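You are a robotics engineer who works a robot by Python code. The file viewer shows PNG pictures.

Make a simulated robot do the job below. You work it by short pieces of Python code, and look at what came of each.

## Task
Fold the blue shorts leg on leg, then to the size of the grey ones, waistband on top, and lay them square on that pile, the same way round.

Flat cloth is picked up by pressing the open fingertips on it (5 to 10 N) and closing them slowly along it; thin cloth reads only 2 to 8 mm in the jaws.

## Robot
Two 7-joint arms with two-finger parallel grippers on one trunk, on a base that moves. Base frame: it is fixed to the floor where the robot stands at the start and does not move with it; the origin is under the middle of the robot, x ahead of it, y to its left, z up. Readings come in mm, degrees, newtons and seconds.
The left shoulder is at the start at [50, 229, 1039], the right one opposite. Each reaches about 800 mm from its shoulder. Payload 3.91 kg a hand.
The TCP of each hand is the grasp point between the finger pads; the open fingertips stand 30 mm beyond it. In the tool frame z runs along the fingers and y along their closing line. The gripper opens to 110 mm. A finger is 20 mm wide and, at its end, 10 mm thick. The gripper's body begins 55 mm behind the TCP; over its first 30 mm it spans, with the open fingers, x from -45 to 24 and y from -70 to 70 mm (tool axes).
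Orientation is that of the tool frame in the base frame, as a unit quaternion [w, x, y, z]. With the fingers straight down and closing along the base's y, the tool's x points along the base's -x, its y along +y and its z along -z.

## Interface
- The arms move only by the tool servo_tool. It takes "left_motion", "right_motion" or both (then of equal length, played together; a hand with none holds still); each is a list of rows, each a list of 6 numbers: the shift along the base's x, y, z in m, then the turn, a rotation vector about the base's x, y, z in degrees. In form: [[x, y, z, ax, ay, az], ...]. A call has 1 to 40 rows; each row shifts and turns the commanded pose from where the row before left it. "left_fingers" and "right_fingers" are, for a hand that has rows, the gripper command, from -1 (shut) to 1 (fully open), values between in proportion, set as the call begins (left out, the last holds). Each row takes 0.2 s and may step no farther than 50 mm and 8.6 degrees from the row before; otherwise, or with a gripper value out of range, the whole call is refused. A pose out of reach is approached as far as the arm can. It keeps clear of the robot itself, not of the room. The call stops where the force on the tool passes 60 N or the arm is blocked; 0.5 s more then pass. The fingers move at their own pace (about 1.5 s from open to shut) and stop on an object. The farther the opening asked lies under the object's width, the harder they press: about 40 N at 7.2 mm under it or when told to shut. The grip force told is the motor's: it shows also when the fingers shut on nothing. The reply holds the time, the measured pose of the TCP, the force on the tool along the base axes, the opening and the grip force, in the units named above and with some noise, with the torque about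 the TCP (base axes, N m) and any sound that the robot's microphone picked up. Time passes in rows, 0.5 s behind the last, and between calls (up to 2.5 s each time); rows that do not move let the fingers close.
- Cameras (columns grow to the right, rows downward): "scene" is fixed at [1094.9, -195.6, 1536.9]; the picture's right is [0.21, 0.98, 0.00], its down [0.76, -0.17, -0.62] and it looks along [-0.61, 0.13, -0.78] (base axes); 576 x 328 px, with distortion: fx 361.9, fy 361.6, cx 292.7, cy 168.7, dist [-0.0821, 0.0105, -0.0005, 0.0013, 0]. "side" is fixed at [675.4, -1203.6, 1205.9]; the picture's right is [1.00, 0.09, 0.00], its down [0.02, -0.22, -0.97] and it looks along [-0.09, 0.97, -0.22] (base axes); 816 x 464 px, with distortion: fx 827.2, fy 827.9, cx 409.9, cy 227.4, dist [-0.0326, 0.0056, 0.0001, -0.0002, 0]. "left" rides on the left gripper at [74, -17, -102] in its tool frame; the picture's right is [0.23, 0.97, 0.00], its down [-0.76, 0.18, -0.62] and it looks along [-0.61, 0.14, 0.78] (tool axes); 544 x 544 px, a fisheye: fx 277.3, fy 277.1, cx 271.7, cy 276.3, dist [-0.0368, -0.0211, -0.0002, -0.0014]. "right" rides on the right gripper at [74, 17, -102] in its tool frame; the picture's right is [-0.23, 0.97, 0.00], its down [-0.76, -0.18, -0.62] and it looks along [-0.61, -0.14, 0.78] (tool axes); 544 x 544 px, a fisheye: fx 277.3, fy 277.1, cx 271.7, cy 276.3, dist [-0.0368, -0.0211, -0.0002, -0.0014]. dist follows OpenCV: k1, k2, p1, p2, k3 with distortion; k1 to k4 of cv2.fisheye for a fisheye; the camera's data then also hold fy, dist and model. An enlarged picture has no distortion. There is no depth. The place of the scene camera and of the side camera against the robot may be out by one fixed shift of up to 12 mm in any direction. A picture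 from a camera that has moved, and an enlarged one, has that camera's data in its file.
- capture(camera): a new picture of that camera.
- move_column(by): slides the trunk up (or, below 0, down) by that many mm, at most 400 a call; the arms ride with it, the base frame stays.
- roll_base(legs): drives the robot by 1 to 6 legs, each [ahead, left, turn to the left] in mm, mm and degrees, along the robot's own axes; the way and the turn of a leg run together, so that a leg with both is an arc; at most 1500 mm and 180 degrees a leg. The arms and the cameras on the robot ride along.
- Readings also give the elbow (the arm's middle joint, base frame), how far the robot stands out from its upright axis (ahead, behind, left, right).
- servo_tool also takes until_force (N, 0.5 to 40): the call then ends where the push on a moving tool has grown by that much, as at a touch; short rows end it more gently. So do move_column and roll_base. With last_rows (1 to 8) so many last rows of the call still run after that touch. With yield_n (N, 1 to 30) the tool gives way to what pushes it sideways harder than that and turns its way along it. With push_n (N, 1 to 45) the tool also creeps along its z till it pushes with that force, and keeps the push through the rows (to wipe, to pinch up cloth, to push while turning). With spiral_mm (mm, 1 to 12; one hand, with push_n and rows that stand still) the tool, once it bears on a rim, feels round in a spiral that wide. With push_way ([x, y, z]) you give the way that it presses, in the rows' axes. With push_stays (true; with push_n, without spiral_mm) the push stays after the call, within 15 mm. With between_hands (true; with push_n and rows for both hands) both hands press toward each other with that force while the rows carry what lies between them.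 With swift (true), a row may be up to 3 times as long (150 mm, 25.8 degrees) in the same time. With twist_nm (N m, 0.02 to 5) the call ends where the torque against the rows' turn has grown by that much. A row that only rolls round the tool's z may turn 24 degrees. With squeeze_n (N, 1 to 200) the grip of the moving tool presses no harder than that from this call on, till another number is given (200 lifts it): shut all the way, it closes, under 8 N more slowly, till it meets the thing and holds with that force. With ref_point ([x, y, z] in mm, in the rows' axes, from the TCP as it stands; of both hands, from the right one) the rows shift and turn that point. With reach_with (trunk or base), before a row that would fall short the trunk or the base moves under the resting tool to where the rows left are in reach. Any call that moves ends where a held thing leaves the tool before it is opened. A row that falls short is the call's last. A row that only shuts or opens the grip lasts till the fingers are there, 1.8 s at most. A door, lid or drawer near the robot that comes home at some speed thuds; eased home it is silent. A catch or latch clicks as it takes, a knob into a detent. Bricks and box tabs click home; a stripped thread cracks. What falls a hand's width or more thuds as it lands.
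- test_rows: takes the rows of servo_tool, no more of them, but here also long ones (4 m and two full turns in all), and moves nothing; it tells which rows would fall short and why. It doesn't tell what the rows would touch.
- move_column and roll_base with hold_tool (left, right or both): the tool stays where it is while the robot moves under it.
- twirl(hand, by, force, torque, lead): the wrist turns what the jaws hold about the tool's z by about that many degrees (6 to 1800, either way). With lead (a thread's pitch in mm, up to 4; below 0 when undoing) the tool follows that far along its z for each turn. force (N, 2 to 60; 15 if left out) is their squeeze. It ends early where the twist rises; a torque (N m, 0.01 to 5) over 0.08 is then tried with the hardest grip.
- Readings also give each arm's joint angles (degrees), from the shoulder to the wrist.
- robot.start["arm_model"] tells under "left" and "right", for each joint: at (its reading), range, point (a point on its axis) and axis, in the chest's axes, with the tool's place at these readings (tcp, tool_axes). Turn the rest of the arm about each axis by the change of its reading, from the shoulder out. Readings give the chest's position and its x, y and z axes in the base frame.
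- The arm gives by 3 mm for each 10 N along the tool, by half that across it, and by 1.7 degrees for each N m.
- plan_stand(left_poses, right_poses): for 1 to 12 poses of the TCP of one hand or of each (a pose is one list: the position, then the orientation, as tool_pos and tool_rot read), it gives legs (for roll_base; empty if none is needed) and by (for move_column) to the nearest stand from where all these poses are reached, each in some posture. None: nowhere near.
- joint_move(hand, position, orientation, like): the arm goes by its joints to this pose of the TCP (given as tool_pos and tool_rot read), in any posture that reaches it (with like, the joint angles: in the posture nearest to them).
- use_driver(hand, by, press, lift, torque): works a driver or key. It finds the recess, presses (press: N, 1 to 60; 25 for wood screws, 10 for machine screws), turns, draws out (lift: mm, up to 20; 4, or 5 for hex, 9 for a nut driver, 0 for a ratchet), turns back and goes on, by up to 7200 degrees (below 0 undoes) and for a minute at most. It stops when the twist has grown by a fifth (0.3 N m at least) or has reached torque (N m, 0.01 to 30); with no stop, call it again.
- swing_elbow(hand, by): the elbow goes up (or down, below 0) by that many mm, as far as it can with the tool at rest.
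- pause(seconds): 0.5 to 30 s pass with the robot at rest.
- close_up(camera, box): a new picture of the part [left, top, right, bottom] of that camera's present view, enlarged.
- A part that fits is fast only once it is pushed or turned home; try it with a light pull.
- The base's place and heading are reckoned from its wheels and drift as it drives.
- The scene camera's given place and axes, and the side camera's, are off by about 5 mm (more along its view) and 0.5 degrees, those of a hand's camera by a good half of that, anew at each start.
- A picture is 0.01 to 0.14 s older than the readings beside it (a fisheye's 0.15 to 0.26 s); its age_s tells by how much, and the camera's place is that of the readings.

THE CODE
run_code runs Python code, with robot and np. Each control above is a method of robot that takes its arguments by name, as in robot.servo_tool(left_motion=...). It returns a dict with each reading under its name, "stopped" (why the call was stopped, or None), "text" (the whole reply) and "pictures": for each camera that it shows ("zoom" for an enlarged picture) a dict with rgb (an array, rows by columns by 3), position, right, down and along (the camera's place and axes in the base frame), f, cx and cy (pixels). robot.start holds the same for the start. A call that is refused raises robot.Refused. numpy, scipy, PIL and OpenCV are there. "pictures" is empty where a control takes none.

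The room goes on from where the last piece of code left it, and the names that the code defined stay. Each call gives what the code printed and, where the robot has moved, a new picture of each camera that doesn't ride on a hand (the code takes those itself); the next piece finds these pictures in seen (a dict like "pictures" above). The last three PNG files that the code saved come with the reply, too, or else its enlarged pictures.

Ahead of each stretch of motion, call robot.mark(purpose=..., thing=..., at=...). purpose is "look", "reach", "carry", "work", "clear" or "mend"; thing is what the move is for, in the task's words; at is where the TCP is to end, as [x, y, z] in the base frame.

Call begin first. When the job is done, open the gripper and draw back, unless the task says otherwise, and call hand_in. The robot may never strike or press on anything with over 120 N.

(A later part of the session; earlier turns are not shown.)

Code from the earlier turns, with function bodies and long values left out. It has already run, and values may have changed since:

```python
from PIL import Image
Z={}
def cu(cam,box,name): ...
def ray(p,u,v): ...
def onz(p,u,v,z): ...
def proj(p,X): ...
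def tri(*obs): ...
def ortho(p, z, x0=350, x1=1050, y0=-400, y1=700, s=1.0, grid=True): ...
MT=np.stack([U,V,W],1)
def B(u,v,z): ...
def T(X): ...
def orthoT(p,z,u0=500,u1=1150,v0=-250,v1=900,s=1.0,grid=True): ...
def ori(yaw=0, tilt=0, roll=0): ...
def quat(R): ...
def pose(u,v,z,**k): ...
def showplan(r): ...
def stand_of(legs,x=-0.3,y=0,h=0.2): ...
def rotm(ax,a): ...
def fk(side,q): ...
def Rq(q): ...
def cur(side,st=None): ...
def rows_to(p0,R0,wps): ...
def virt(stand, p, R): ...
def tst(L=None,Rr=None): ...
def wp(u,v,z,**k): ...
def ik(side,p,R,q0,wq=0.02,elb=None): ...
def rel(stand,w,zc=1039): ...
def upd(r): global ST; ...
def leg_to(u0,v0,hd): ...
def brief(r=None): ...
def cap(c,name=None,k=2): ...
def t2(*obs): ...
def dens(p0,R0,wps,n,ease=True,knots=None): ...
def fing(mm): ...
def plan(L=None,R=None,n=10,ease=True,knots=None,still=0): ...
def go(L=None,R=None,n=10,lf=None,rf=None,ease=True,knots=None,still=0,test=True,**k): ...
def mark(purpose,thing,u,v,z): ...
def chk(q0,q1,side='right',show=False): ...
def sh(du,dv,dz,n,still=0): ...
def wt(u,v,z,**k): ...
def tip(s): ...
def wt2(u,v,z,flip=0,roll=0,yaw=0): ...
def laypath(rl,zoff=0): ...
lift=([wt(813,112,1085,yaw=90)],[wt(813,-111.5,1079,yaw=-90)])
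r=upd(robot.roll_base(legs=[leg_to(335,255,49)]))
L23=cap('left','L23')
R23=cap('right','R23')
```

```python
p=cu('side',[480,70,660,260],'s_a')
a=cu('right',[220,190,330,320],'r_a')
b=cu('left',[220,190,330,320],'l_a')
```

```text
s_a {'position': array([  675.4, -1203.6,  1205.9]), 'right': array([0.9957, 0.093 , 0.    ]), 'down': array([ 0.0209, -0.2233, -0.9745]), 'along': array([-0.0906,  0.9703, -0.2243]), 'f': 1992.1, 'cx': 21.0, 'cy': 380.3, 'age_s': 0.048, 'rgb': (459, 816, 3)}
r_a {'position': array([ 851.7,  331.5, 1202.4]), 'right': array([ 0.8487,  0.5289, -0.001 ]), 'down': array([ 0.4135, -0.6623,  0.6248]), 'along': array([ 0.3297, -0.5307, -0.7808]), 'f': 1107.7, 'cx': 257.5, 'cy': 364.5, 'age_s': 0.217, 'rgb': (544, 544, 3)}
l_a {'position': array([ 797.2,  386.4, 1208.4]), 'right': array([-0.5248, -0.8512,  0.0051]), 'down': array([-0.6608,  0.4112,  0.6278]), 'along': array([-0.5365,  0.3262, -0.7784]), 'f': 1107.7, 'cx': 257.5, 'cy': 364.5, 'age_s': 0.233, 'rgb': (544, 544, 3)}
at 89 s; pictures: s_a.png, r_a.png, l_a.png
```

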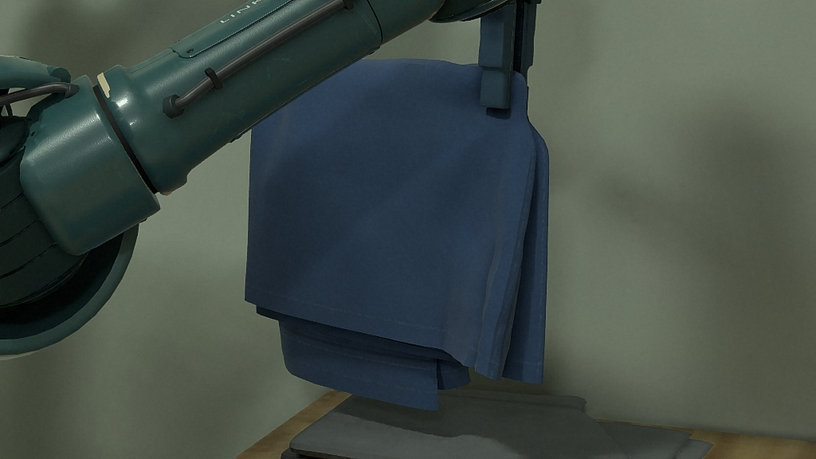

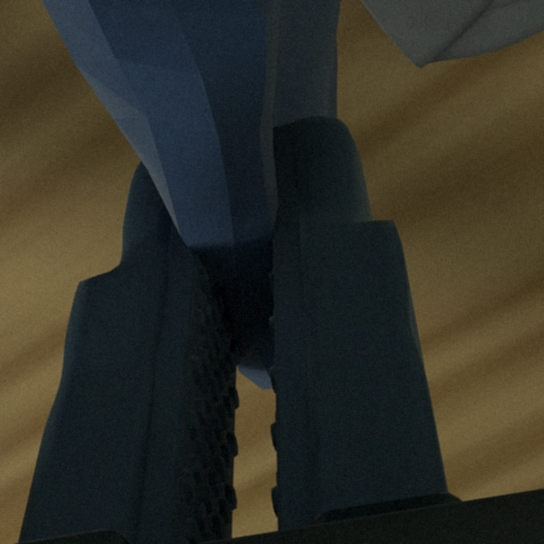

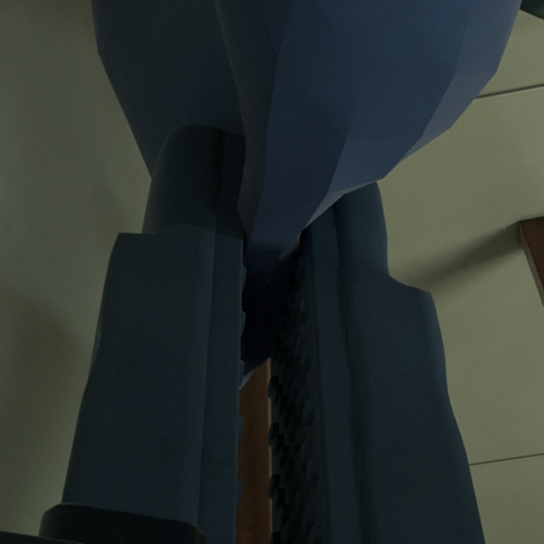

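```python
print('grey waist far corner',t2((L23,135,48),(R23,413,83)))
for z in (806,812): print(z,'L near waist',T(onz(L23,159,139,z)),'R far fold',T(onz(R23,311,203,z-6)))
print('table corner',T(onz(L23,156,170,783)))
def pair(uL,v,z,rl,dv=0,sep=223.5,yaw=0): return wt2(uL,v,z,180,rl,yaw),wt2(uL+sep,v+dv,z-6,0,rl,yaw)
mark('carry','blue shorts, over the grey pile',618,725,1090)
a,b=pair(618,750,1068,52)
r=go([a],[b],16)
L24=cap('left','L24'); R24=cap('right','R24')
p=cu('side',[500,90,720,290],'s_a')
```

```text
grey waist far corner (array([799.2, 833.2, 733.7]), [4.2, 4.2])
806 L near waist [598.  808.4 806. ] R far fold [864.5 539.6 800. ]
812 L near waist [598.3 805.8 812. ] R far fold [861.9 540.5 806. ]
table corner [546.8 842.2 783. ]
t 93.0 stopped None
left T [ 619.   725.  1086.9] z [ 0.01  0.79 -0.61] y [-0.   -0.61 -0.79] F [ 2.1 -1.1 -3.7] M [ 0.2  -0.03 -0.11] open 6.1 30.3 q [ 132.    9. -113.   86.  -97.   96.   17.] elb [ 327.   643.9 1237. ]
right T [ 842.2  725.6 1080.7] z [-0.    0.79 -0.62] y [0.   0.62 0.79] F [-2.3 -0.3 -0.7] M [-0.12  0.07  0.03] open 7.5 28.2 q [105.  24. -85.  60. -81.  54. -93.] elb [ 807.7  289.1 1112.9]
base [336.7 257.6] 49.2 chest z 1037.8
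left joints allow a turn about the tool's z of : [190.0, -160.0]
right joints allow a turn about the tool's z of : [270.0, -80.0]
s_a {'position': array([  675.4, -1203.6,  1205.9]), 'right': array([0.9957, 0.093 , 0.    ]), 'down': array([ 0.0209, -0.2233, -0.9745]), 'along': array([-0.0906,  0.9703, -0.2243]), 'f': 1889.8, 'cx': -51.4, 'cy': 315.4, 'age_s': 0.039, 'rgb': (459, 816, 3)}
at 95 s; pictures: scene, side, L24.png, R24.png, s_a.png
```

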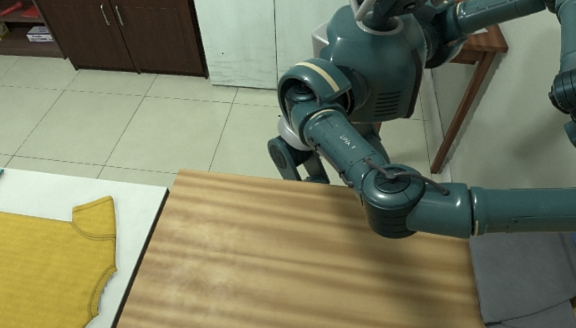

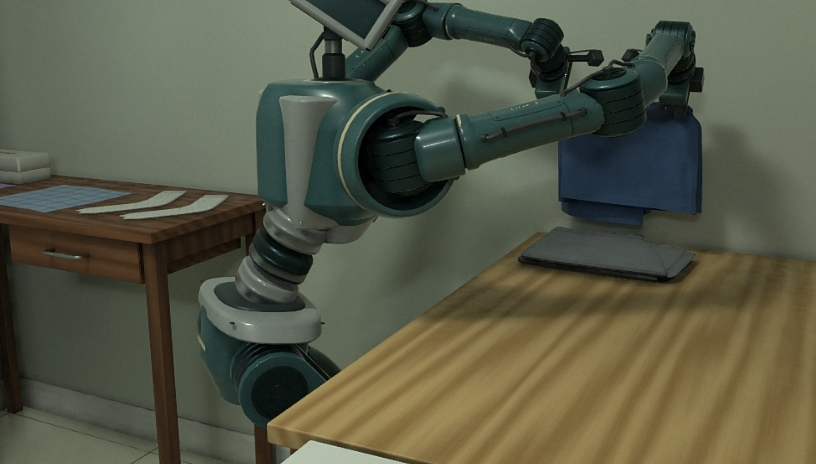

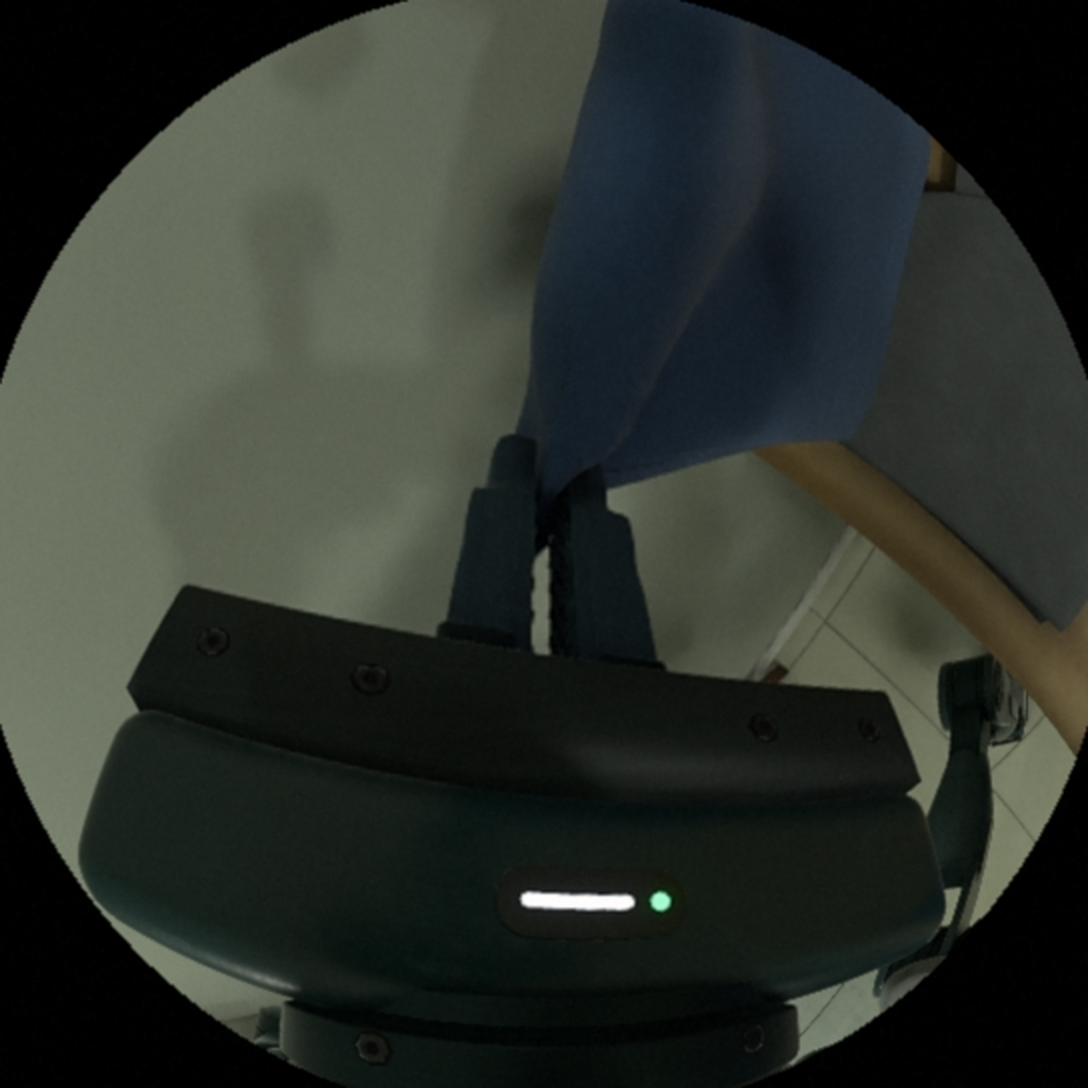

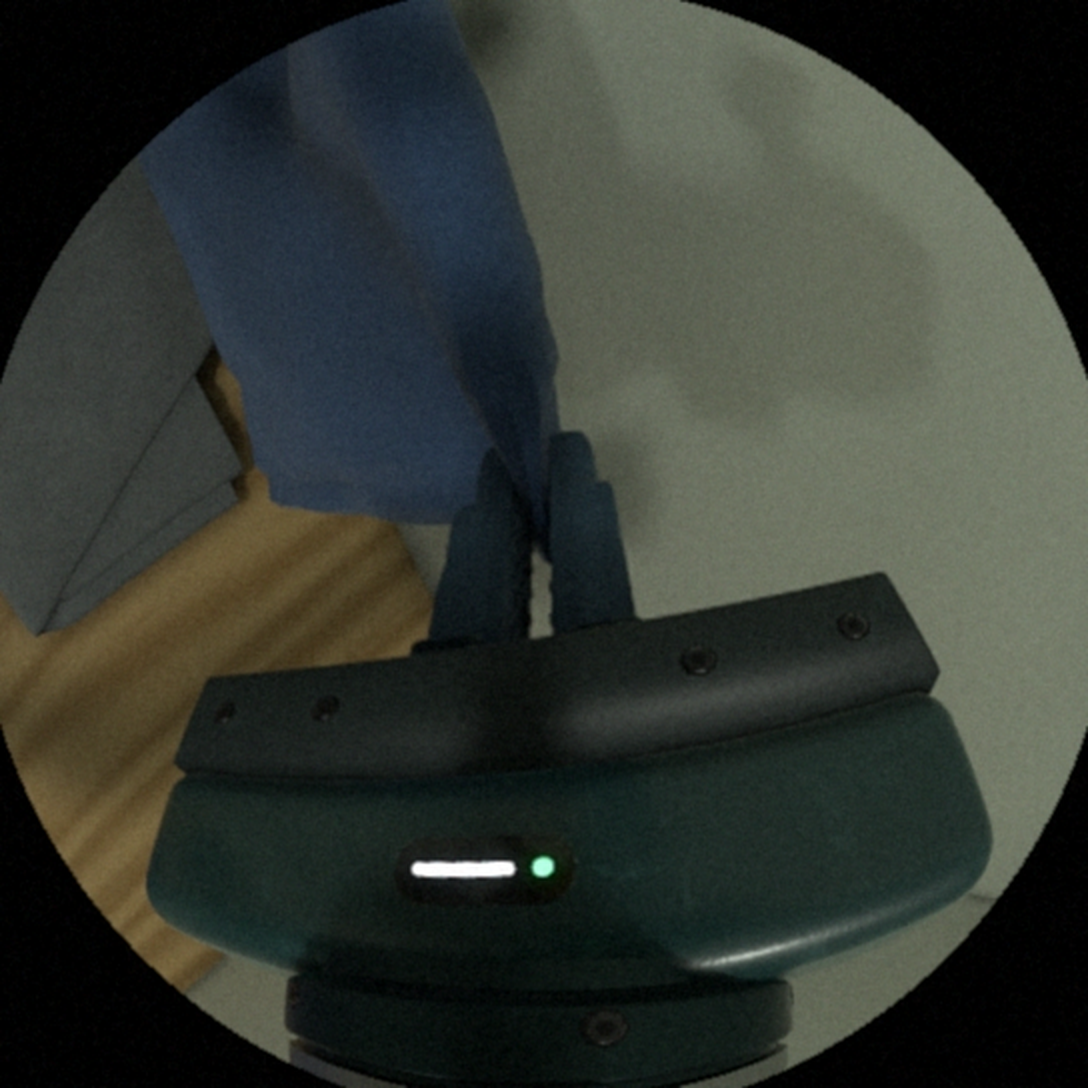

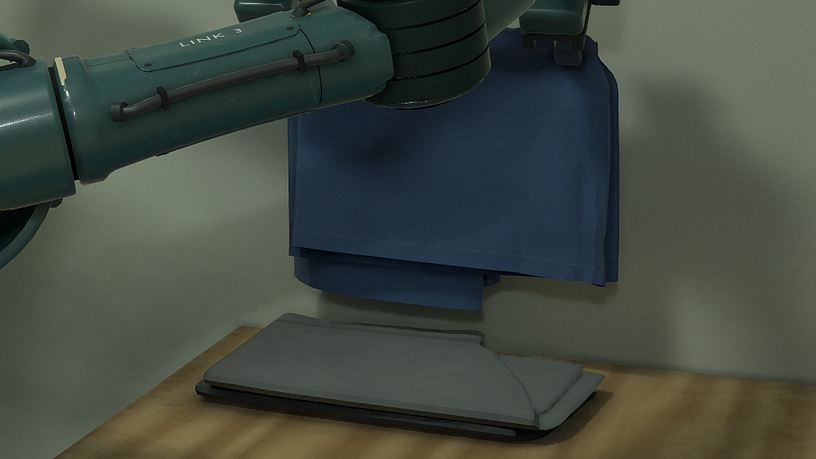

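```python
sa=Z['s_a']
print('cross-check grey far fold',t2((R24,19,317),(sa,536,420)),t2((R24,19,317),(R23,311,203)))
print('grey hem corner',t2((R24,122,236),(sa,583,366)),t2((R24,122,236),(R23,411,151)))
print('grey near fold',t2((L24,531,314),(sa,204,377)))
print('outer hem corner',t2((R24,135,250),(sa,604,285)))
print('inner hem corner',t2((L24,426,219),(sa,299,248)))
for v in (760,780,800):
    def onv(p,x,y,v):
        o,d=ray(p,x,y); o=MT.T@o; d=MT.T@d; return (o+d*(v-o[1])/d[1]).round()
    print(v,'waist low',onv(sa,481,310,v),onv(sa,297,281,v),'hem2',onv(sa,619,281,v),onv(sa,290,255,v))
Image.fromarray(np.hstack([orthoT(L24,812,500,1000,450,900,1.4),orthoT(R24,806,500,1000,450,900,1.4)])).save('o1.png')
print(tip('left'),tip('right'))
```

```text
cross-check grey far fold (array([862.3, 548.2, 803.4]), [2.6, 2.6]) (array([875.3, 537. , 771.1]), [2.2, 2.2])
grey hem corner (array([874.4, 735.7, 804. ]), [3.0, 3.0]) (array([885.5, 737.3, 784.2]), [4.3, 4.3])
grey near fold (array([600.7, 543.1, 807.6]), [4.2, 4.2])
outer hem corner (array([881.4, 726.5, 875. ]), [3.0, 3.0])
inner hem corner (array([625.7, 724.2, 886.9]), [0.9, 0.9])
760 waist low [780. 760. 838.] [615. 760. 849.] hem2 [893. 760. 874.] [608. 760. 873.]
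780 waist low [777. 780. 834.] [610. 780. 845.] hem2 [891. 780. 870.] [602. 780. 869.]
800 waist low [774. 800. 829.] [605. 800. 841.] hem2 [889. 800. 866.] [597. 800. 865.]
[ 619.2  748.7 1068.5] [ 842.2  749.2 1062.2]
at 95 s; pictures: o1.png
```

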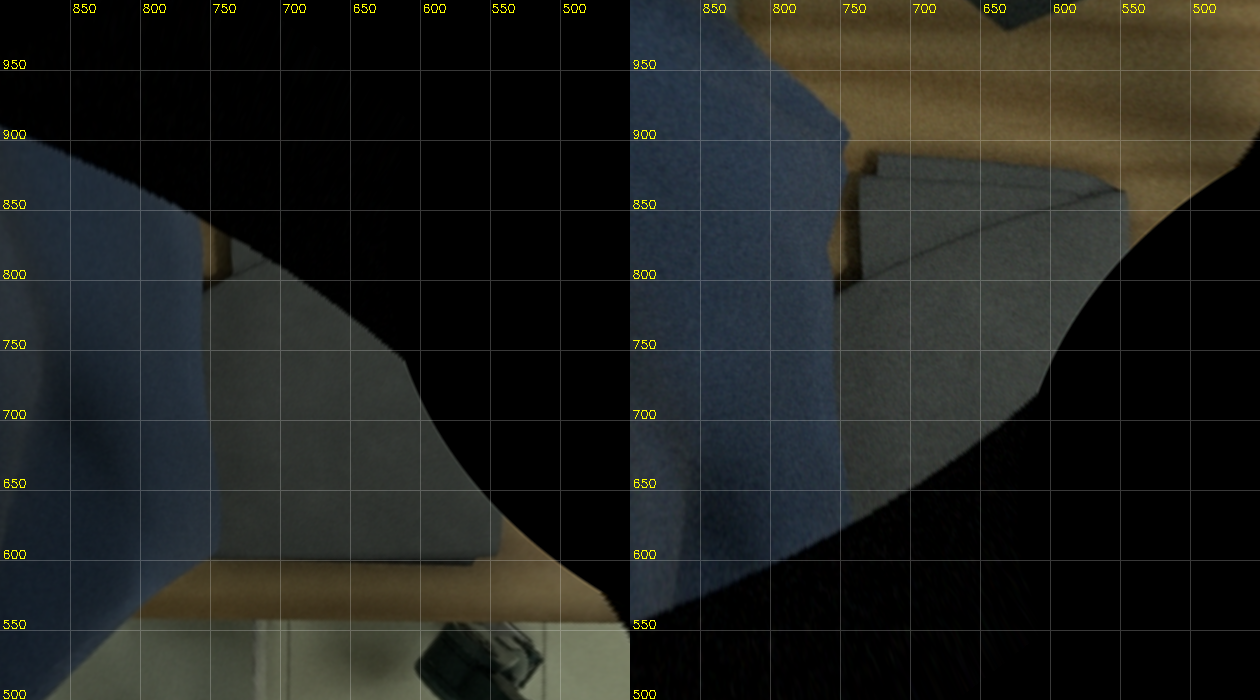

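```python
mark('carry','blue shorts, onto the grey pile',621,705,985)
pts=[(785,1058),(795,1024),(775,992),(728,966)]
Ls=[pair(621,v,z,52,sep=222.5)[0] for v,z in pts]; Rs=[pair(621,v,z,52,sep=222.5)[1] for v,z in pts]
r=go(Ls,Rs,18)
L25=cap('left','L25'); R25=cap('right','R25')
p=cu('side',[500,120,720,300],'s_a')
```

```text
t 99.0 stopped None
left T [620.6 704.5 984.5] z [ 0.    0.79 -0.61] y [ 0.   -0.61 -0.79] F [ 2.6 -1.3 -3.2] M [ 0.25 -0.03 -0.11] open 6.1 31.1 q [ 124.    6. -117.   94. -102.   94.   32.] elb [ 355.7  652.9 1202.1]
right T [842.6 704.1 977.6] z [ 0.    0.79 -0.62] y [-0.    0.62  0.79] F [-2.8 -0.3 -0.4] M [-0.06  0.07  0.02] open 7.5 27.9 q [ 98.  32. -92.  75. -86.  42. -88.] elb [ 832.   254.3 1071.9]
base [336.6 257.7] 49.2 chest z 1036.3
left joints allow a turn about the tool's z of : [200.0, -150.0]
right joints allow a turn about the tool's z of : [260.0, -80.0]
s_a {'position': array([  675.4, -1203.6,  1205.9]), 'right': array([0.9957, 0.093 , 0.    ]), 'down': array([ 0.0209, -0.2233, -0.9745]), 'along': array([-0.0906,  0.9703, -0.2243]), 'f': 2100.3, 'cx': -102.3, 'cy': 273.8, 'age_s': 0.052, 'rgb': (459, 816, 3)}
at 99 s; pictures: scene, side, L25.png, R25.png, s_a.png
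```

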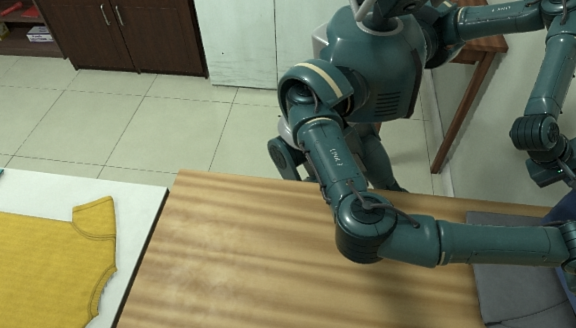

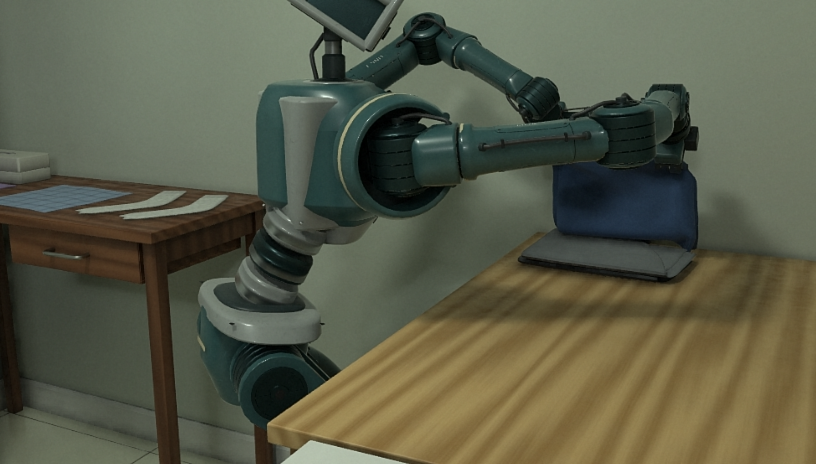

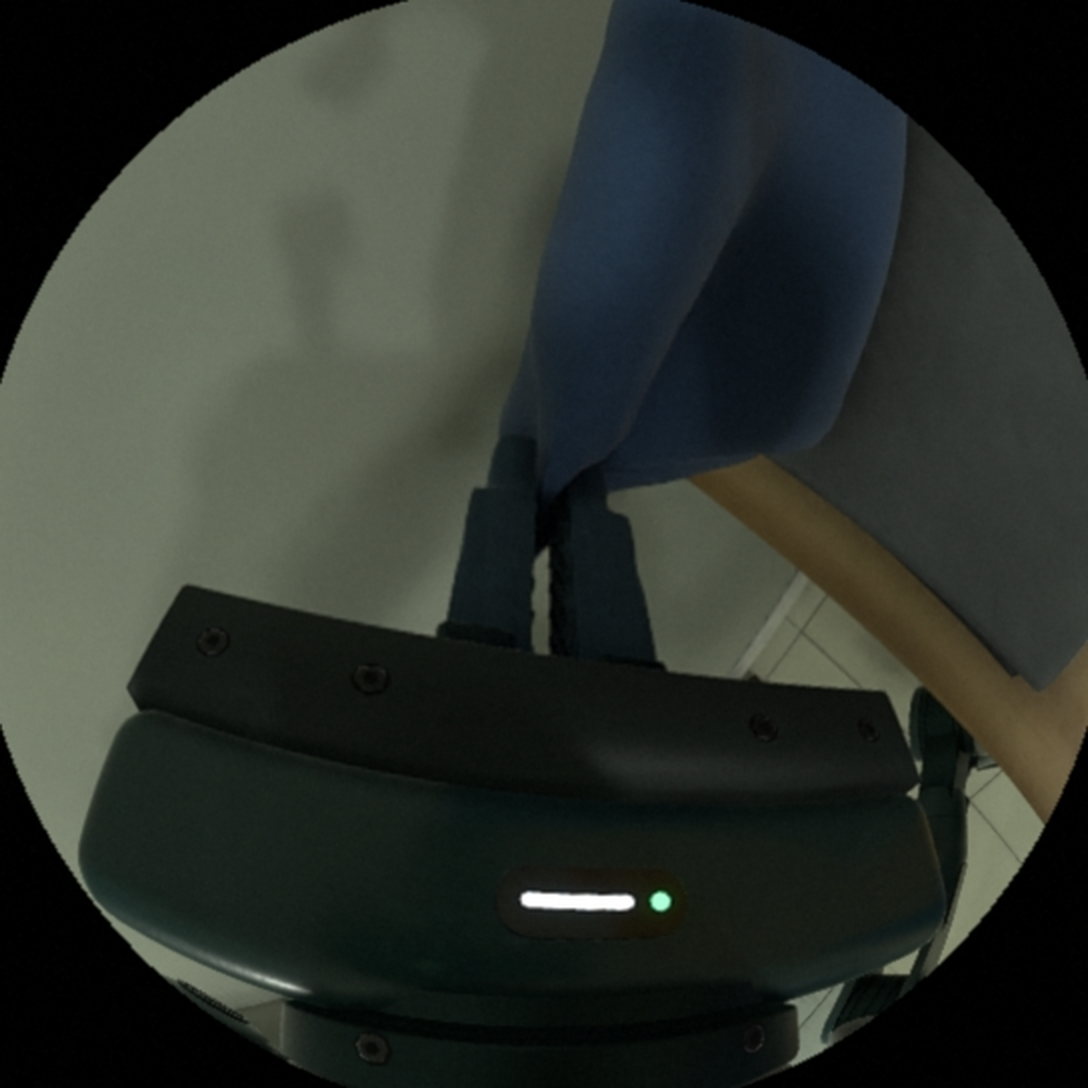

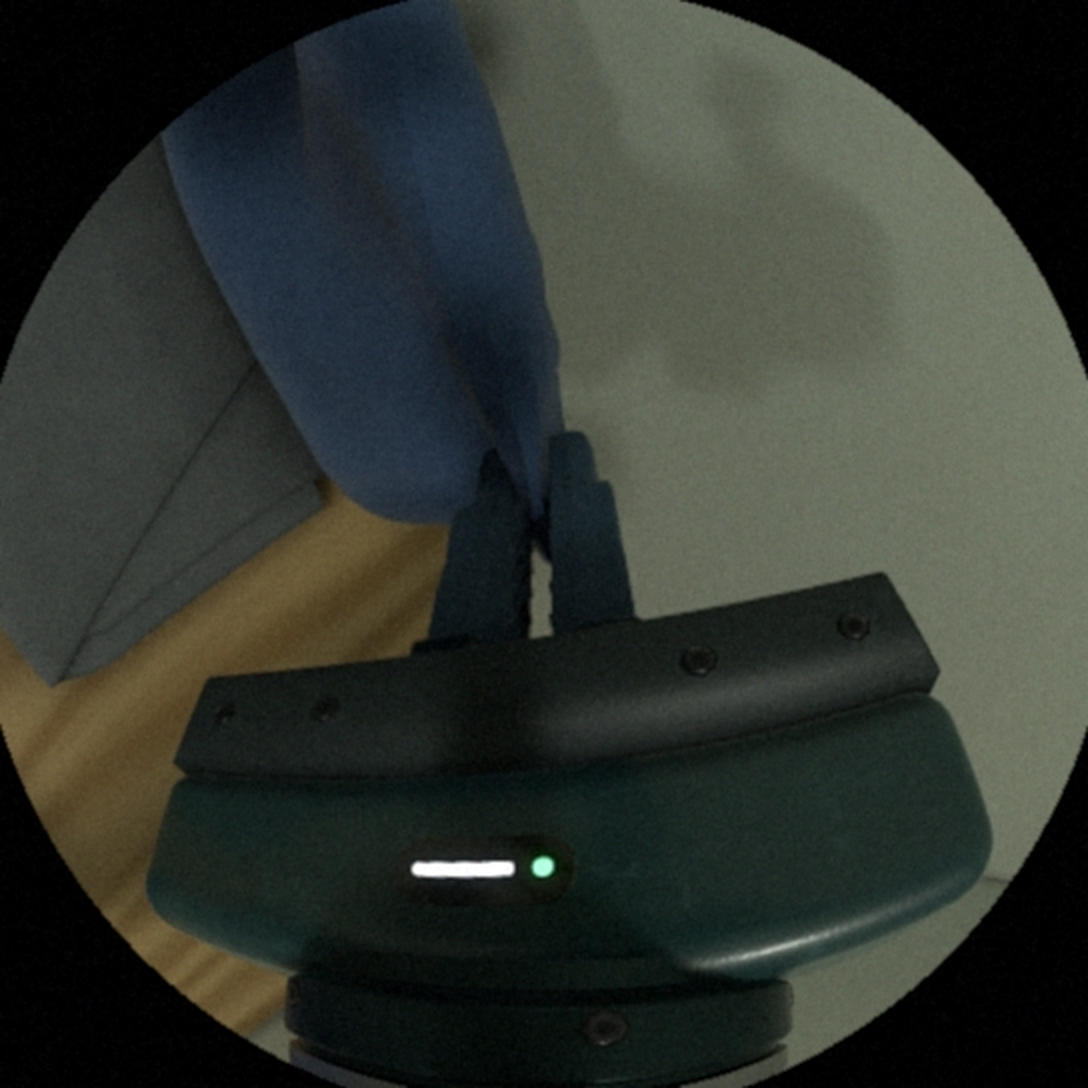

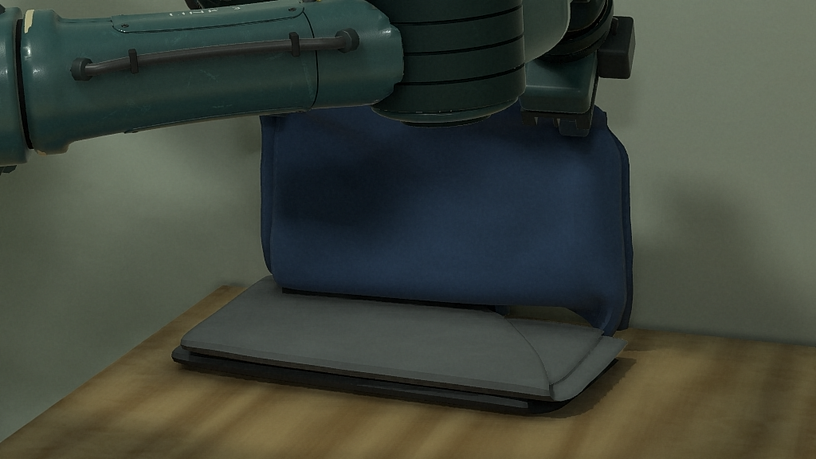

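```python
mark('carry','blue shorts, onto the grey pile',621,560,855)
pts=[(660,903),(585,838)]
Ls=[pair(621,v,z,rl,sep=222.5)[0] for (v,z),rl in zip(pts,(53,55))]; Rs=[pair(621,v,z,rl,sep=222.5)[1] for (v,z),rl in zip(pts,(53,55))]
r=go(Ls,Rs,18)
L26=cap('left','L26'); R26=cap('right','R26')
p=cu('side',[490,170,720,300],'s_a')
```

```text
t 103.0 stopped None
left T [621.8 561.3 855.9] z [ 0.    0.82 -0.58] y [ 0.   -0.58 -0.82] F [ 4.7 -0.7 -2.2] M [ 0.27 -0.05 -0.17] open 6.1 31.1 q [ 111.  -16. -120.   97. -101.  100.   60.] elb [ 453.1  588.2 1136.8]
right T [842.3 560.2 849.5] z [-0.01  0.82 -0.57] y [0.   0.57 0.82] F [-4.4  0.2  0.1] M [-0.05  0.09  0.05] open 7.5 27.9 q [  85.   60.  -99.  105. -106.   24.  -78.] elb [ 850.1  111.3 1021.9]
base [336.7 257.6] 49.2 chest z 1040.3
left joints allow a turn about the tool's z of : [230.0, -110.0]
right joints allow a turn about the tool's z of : [260.0, -170.0]
s_a {'position': array([  675.4, -1203.6,  1205.9]), 'right': array([0.9957, 0.093 , 0.    ]), 'down': array([ 0.0209, -0.2233, -0.9745]), 'along': array([-0.0906,  0.9703, -0.2243]), 'f': 2908.8, 'cx': -280.9, 'cy': 202.5, 'age_s': 0.054, 'rgb': (459, 816, 3)}
at 105 s; pictures: scene, side, L26.png, R26.png, s_a.png
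```

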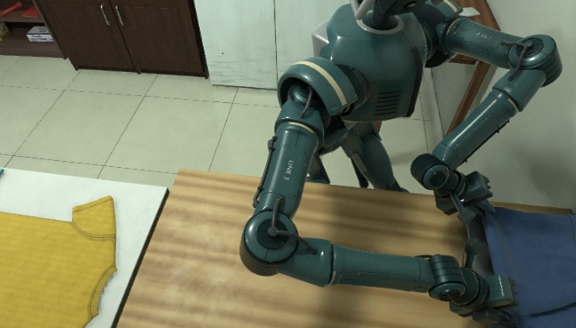

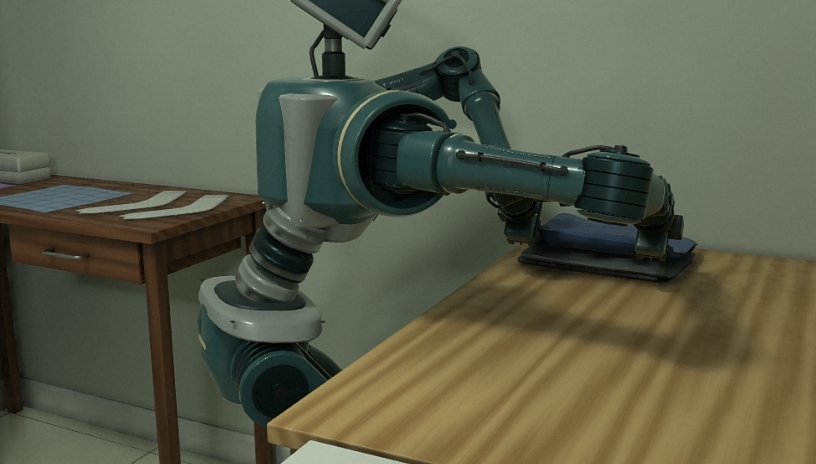

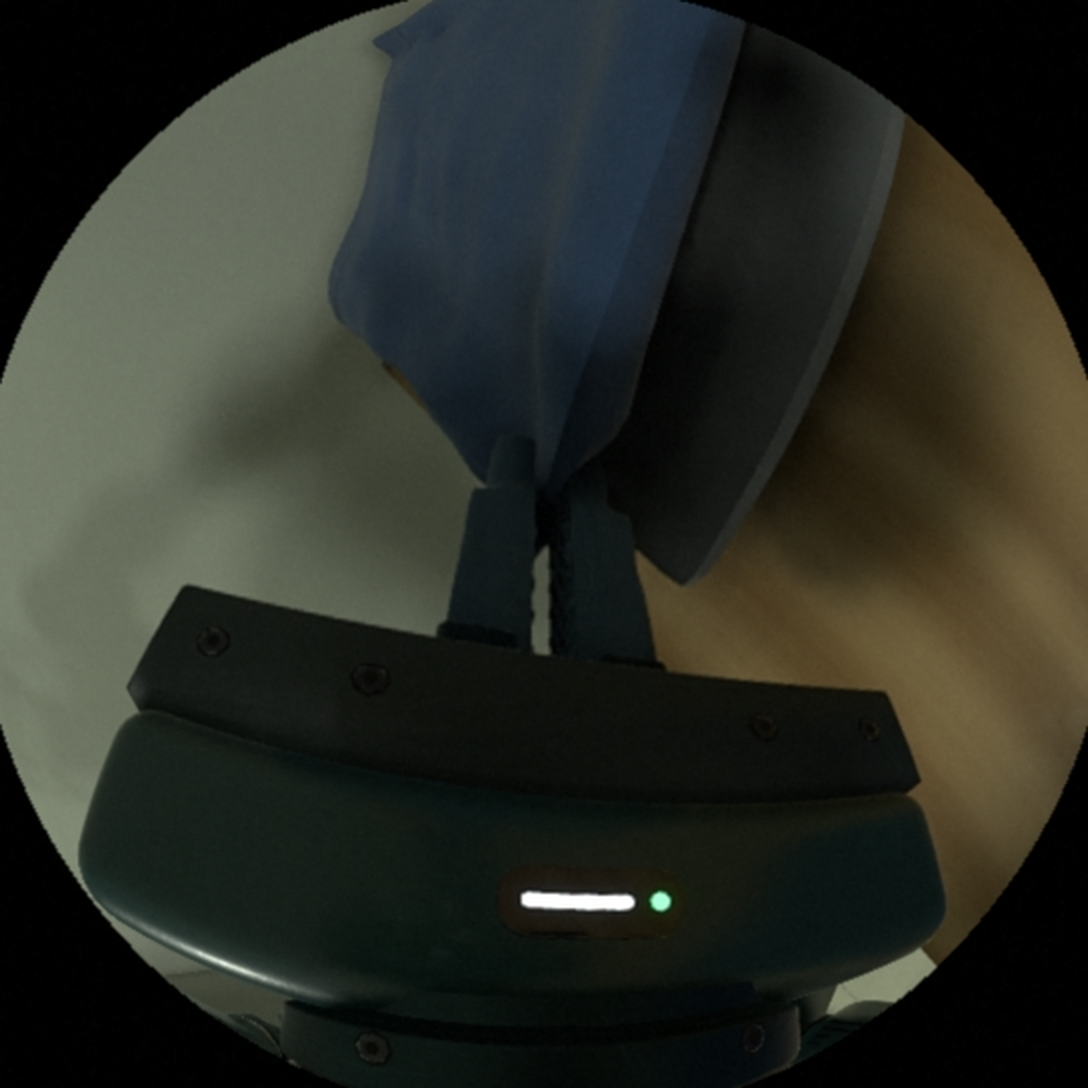

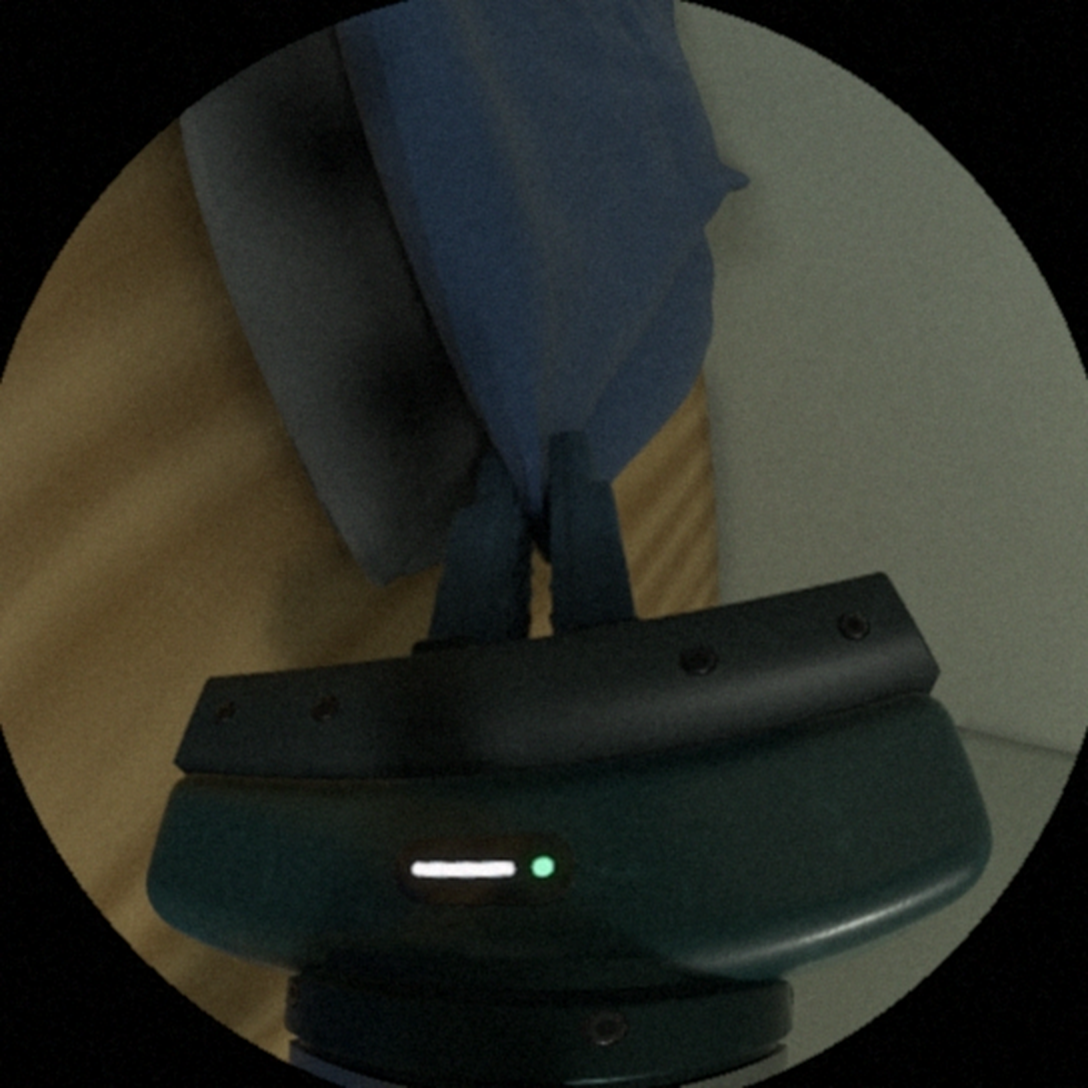

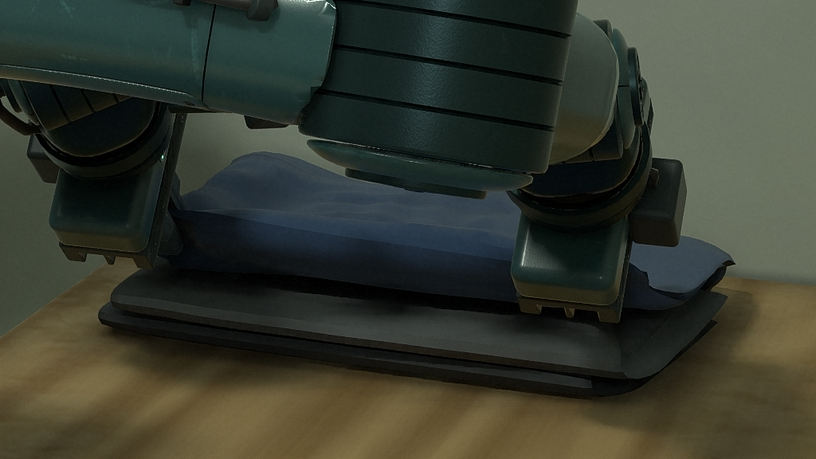

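```python
print('grey near fold corner',t2((L26,341,293),(L25,519,346)),t2((L26,341,293),(L24,531,314)),[T(onz(L26,341,293,z)) for z in (803,810)])
print('grey far fold corner',t2((R26,193,293),(R25,28,343)),t2((R26,193,293),(R24,19,317)),[T(onz(R26,193,293,z)) for z in (797,804)])
print('blue waist corner',t2((L26,187,20),(R26,374,90)))
print(tip('left'),tip('right'))
p=cu('scene',[440,170,576,328],'c_a')
Image.fromarray(np.hstack([orthoT(L26,810,540,940,480,860,1.6),orthoT(R26,804,540,940,480,860,1.6)])).save('o1.png')
Image.fromarray(np.hstack([orthoT(Z['c_grey'],812,540,940,480,860,1.6),orthoT(p,830,540,940,480,860,1.6)])).save('o2.png')
```

```text
grey near fold corner (array([603.9, 545.9, 812.6]), [0.3, 0.3]) (array([605.7, 545.7, 813.6]), [0.7, 0.7]) [array([596.7, 550.7, 803. ]), array([602.2, 547.3, 810. ])]
grey far fold corner (array([866.2, 544.3, 793.4]), [0.5, 0.5]) (array([867.7, 545.1, 791.4]), [0.5, 0.5]) [array([863.1, 542.8, 797. ]), array([857.9, 539.6, 804. ])]
blue waist corner (array([777. , 780.1, 849.2]), [3.5, 3.5])
[621.9 585.8 838.6] [842.  584.8 832.3]
c_a {'position': array([1094.9, -195.6, 1536.9]), 'right': array([0.2141, 0.9768, 0.    ]), 'down': array([ 0.7637, -0.1674, -0.6235]), 'along': array([-0.6091,  0.1335, -0.7818]), 'f': 697.4, 'cx': -44.2, 'cy': -2.7, 'age_s': 0.046, 'rgb': (326, 576, 3)}
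at 107 s; pictures: c_a.png, o1.png, o2.png
```

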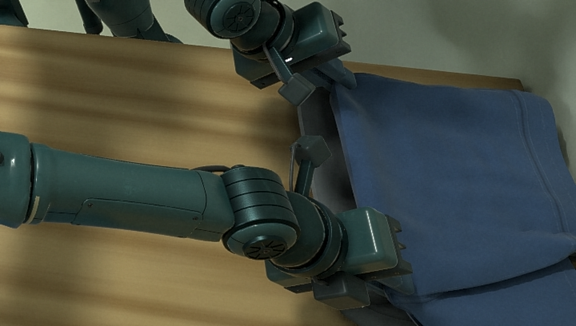

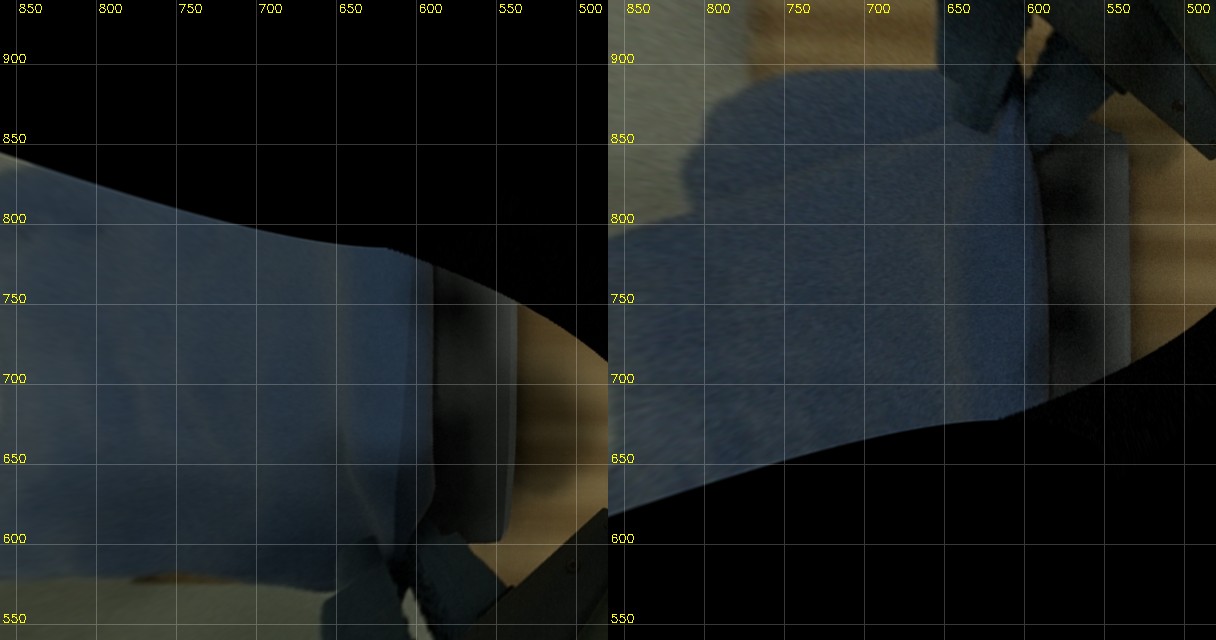

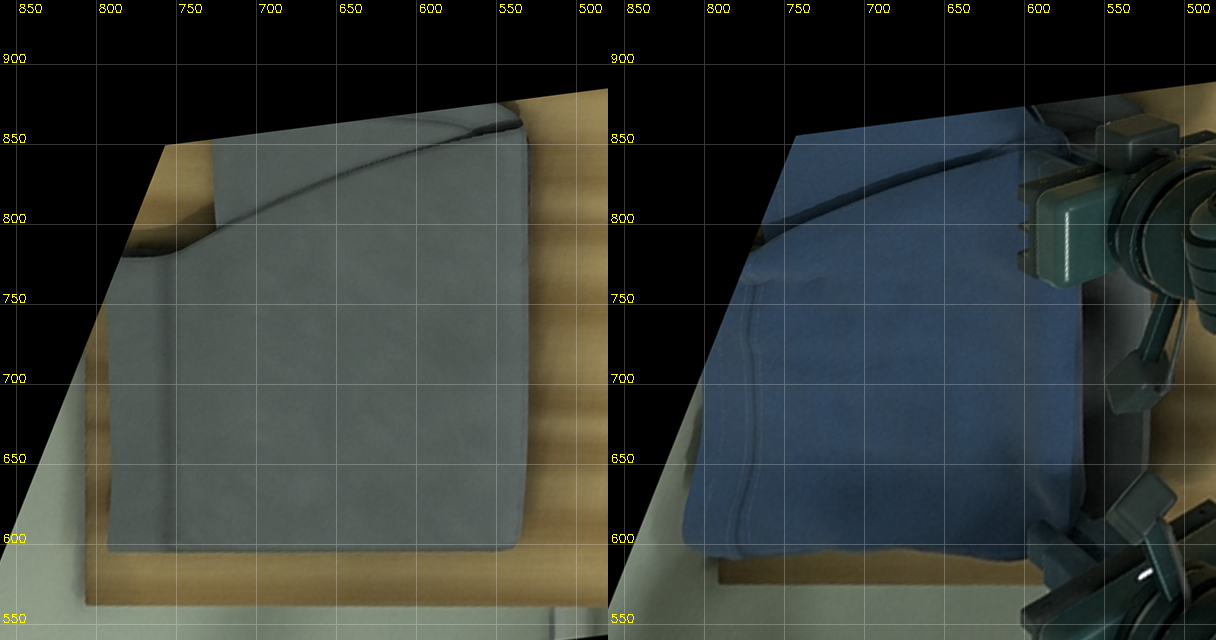

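```python
mark('carry','blue shorts, square on the grey pile',624,539,843)
a=wt2(624,564,827,180,57); b=wt2(842,563,819,0,57)
r=go([a],[b],7)
if r:
    mark('clear','blue shorts',624,505,865)
    r=go([wt2(624,567,834,180,57)],[wt2(842,566,826,0,57)],3,lf=26,rf=27,ease=False)
    r=go([wt2(624,528,842,180,55)],[wt2(842,527,834,0,57)],6)
L27=cap('left','L27'); R27=cap('right','R27')
p=cu('side',[490,170,720,300],'s_a')
```

```text
t 109.4 stopped None
left T [623.5 538.8 843.1] z [-0.    0.84 -0.54] y [-0.   -0.54 -0.84] F [ 2.8 -0.4 -2.4] M [ 0.36  0.   -0.09] open 6.1 30.1 q [ 109.  -21. -121.   94. -100.  102.   62.] elb [ 468.6  566.  1123.1]
right T [841.9 538.7 836.3] z [ 0.    0.84 -0.54] y [-0.01  0.54  0.84] F [-2.8  0.8  0.6] M [-0.01  0.05  0.02] open 7.5 28.3 q [  81.   64.  -98.  108. -112.   19.  -75.] elb [ 846.1   87.3 1014.1]
base [336.6 257.7] 49.2 chest z 1040.3
left joints allow a turn about the tool's z of : [230.0, -110.0]
right joints allow a turn about the tool's z of : [260.0, -160.0]
t 111.2 stopped None
left T [623.7 541.3 850.1] z [-0.    0.84 -0.55] y [-0.   -0.55 -0.84] F [-0.2 -1.9 -3.1] M [ 0.44 -0.   -0.04] open 26.1 0.2 q [ 110.  -20. -120.   95. -100.  102.   61.] elb [ 466.5  569.6 1128.9]
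right T [843.2 541.4 841.3] z [ 0.    0.84 -0.55] y [0.   0.55 0.84] F [ 0.3 -0.1  0.2] M [-0.02  0.03  0.03] open 27.3 0.3 q [  83.   63.  -99.  107. -110.   20.  -76.] elb [ 847.2   90.1 1017.1]
base [336.7 257.6] 49.2 chest z 1040.2
left joints allow a turn about the tool's z of : [130.0, -110.0]
right joints allow a turn about the tool's z of : [260.0, -160.0]
t 113.0 stopped None
left T [623.3 503.4 859. ] z [ 0.    0.82 -0.57] y [ 0.   -0.57 -0.82] F [-0.1 -1.3 -2.6] M [ 0.35 -0.   -0.04] open 26.1 0.1 q [ 110.  -24. -116.   94.  -97.  105.   63.] elb [ 473.6  552.1 1129.1]
right T [842.  501.6 850.9] z [ 0.    0.84 -0.55] y [0.   0.55 0.84] F [ 0.  -0.3  0.1] M [ 0.01 -0.01  0.  ] open 27.3 0.1 q [  84.   71.  -99.  114. -106.   20.  -81.] elb [ 837.2   50.1 1024.1]
base [336.6 257.7] 49.2 chest z 1040.2
left joints allow a turn about the tool's z of : [230.0, -110.0]
right joints allow a turn about the tool's z of : [260.0, -140.0]
s_a {'position': array([  675.4, -1203.6,  1205.9]), 'right': array([0.9957, 0.093 , 0.    ]), 'down': array([ 0.0209, -0.2233, -0.9745]), 'along': array([-0.0906,  0.9703, -0.2243]), 'f': 2908.8, 'cx': -280.9, 'cy': 202.5, 'age_s': 0.04, 'rgb': (459, 816, 3)}
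at 113 s; pictures: scene, side, L27.png, R27.png, s_a.png
```

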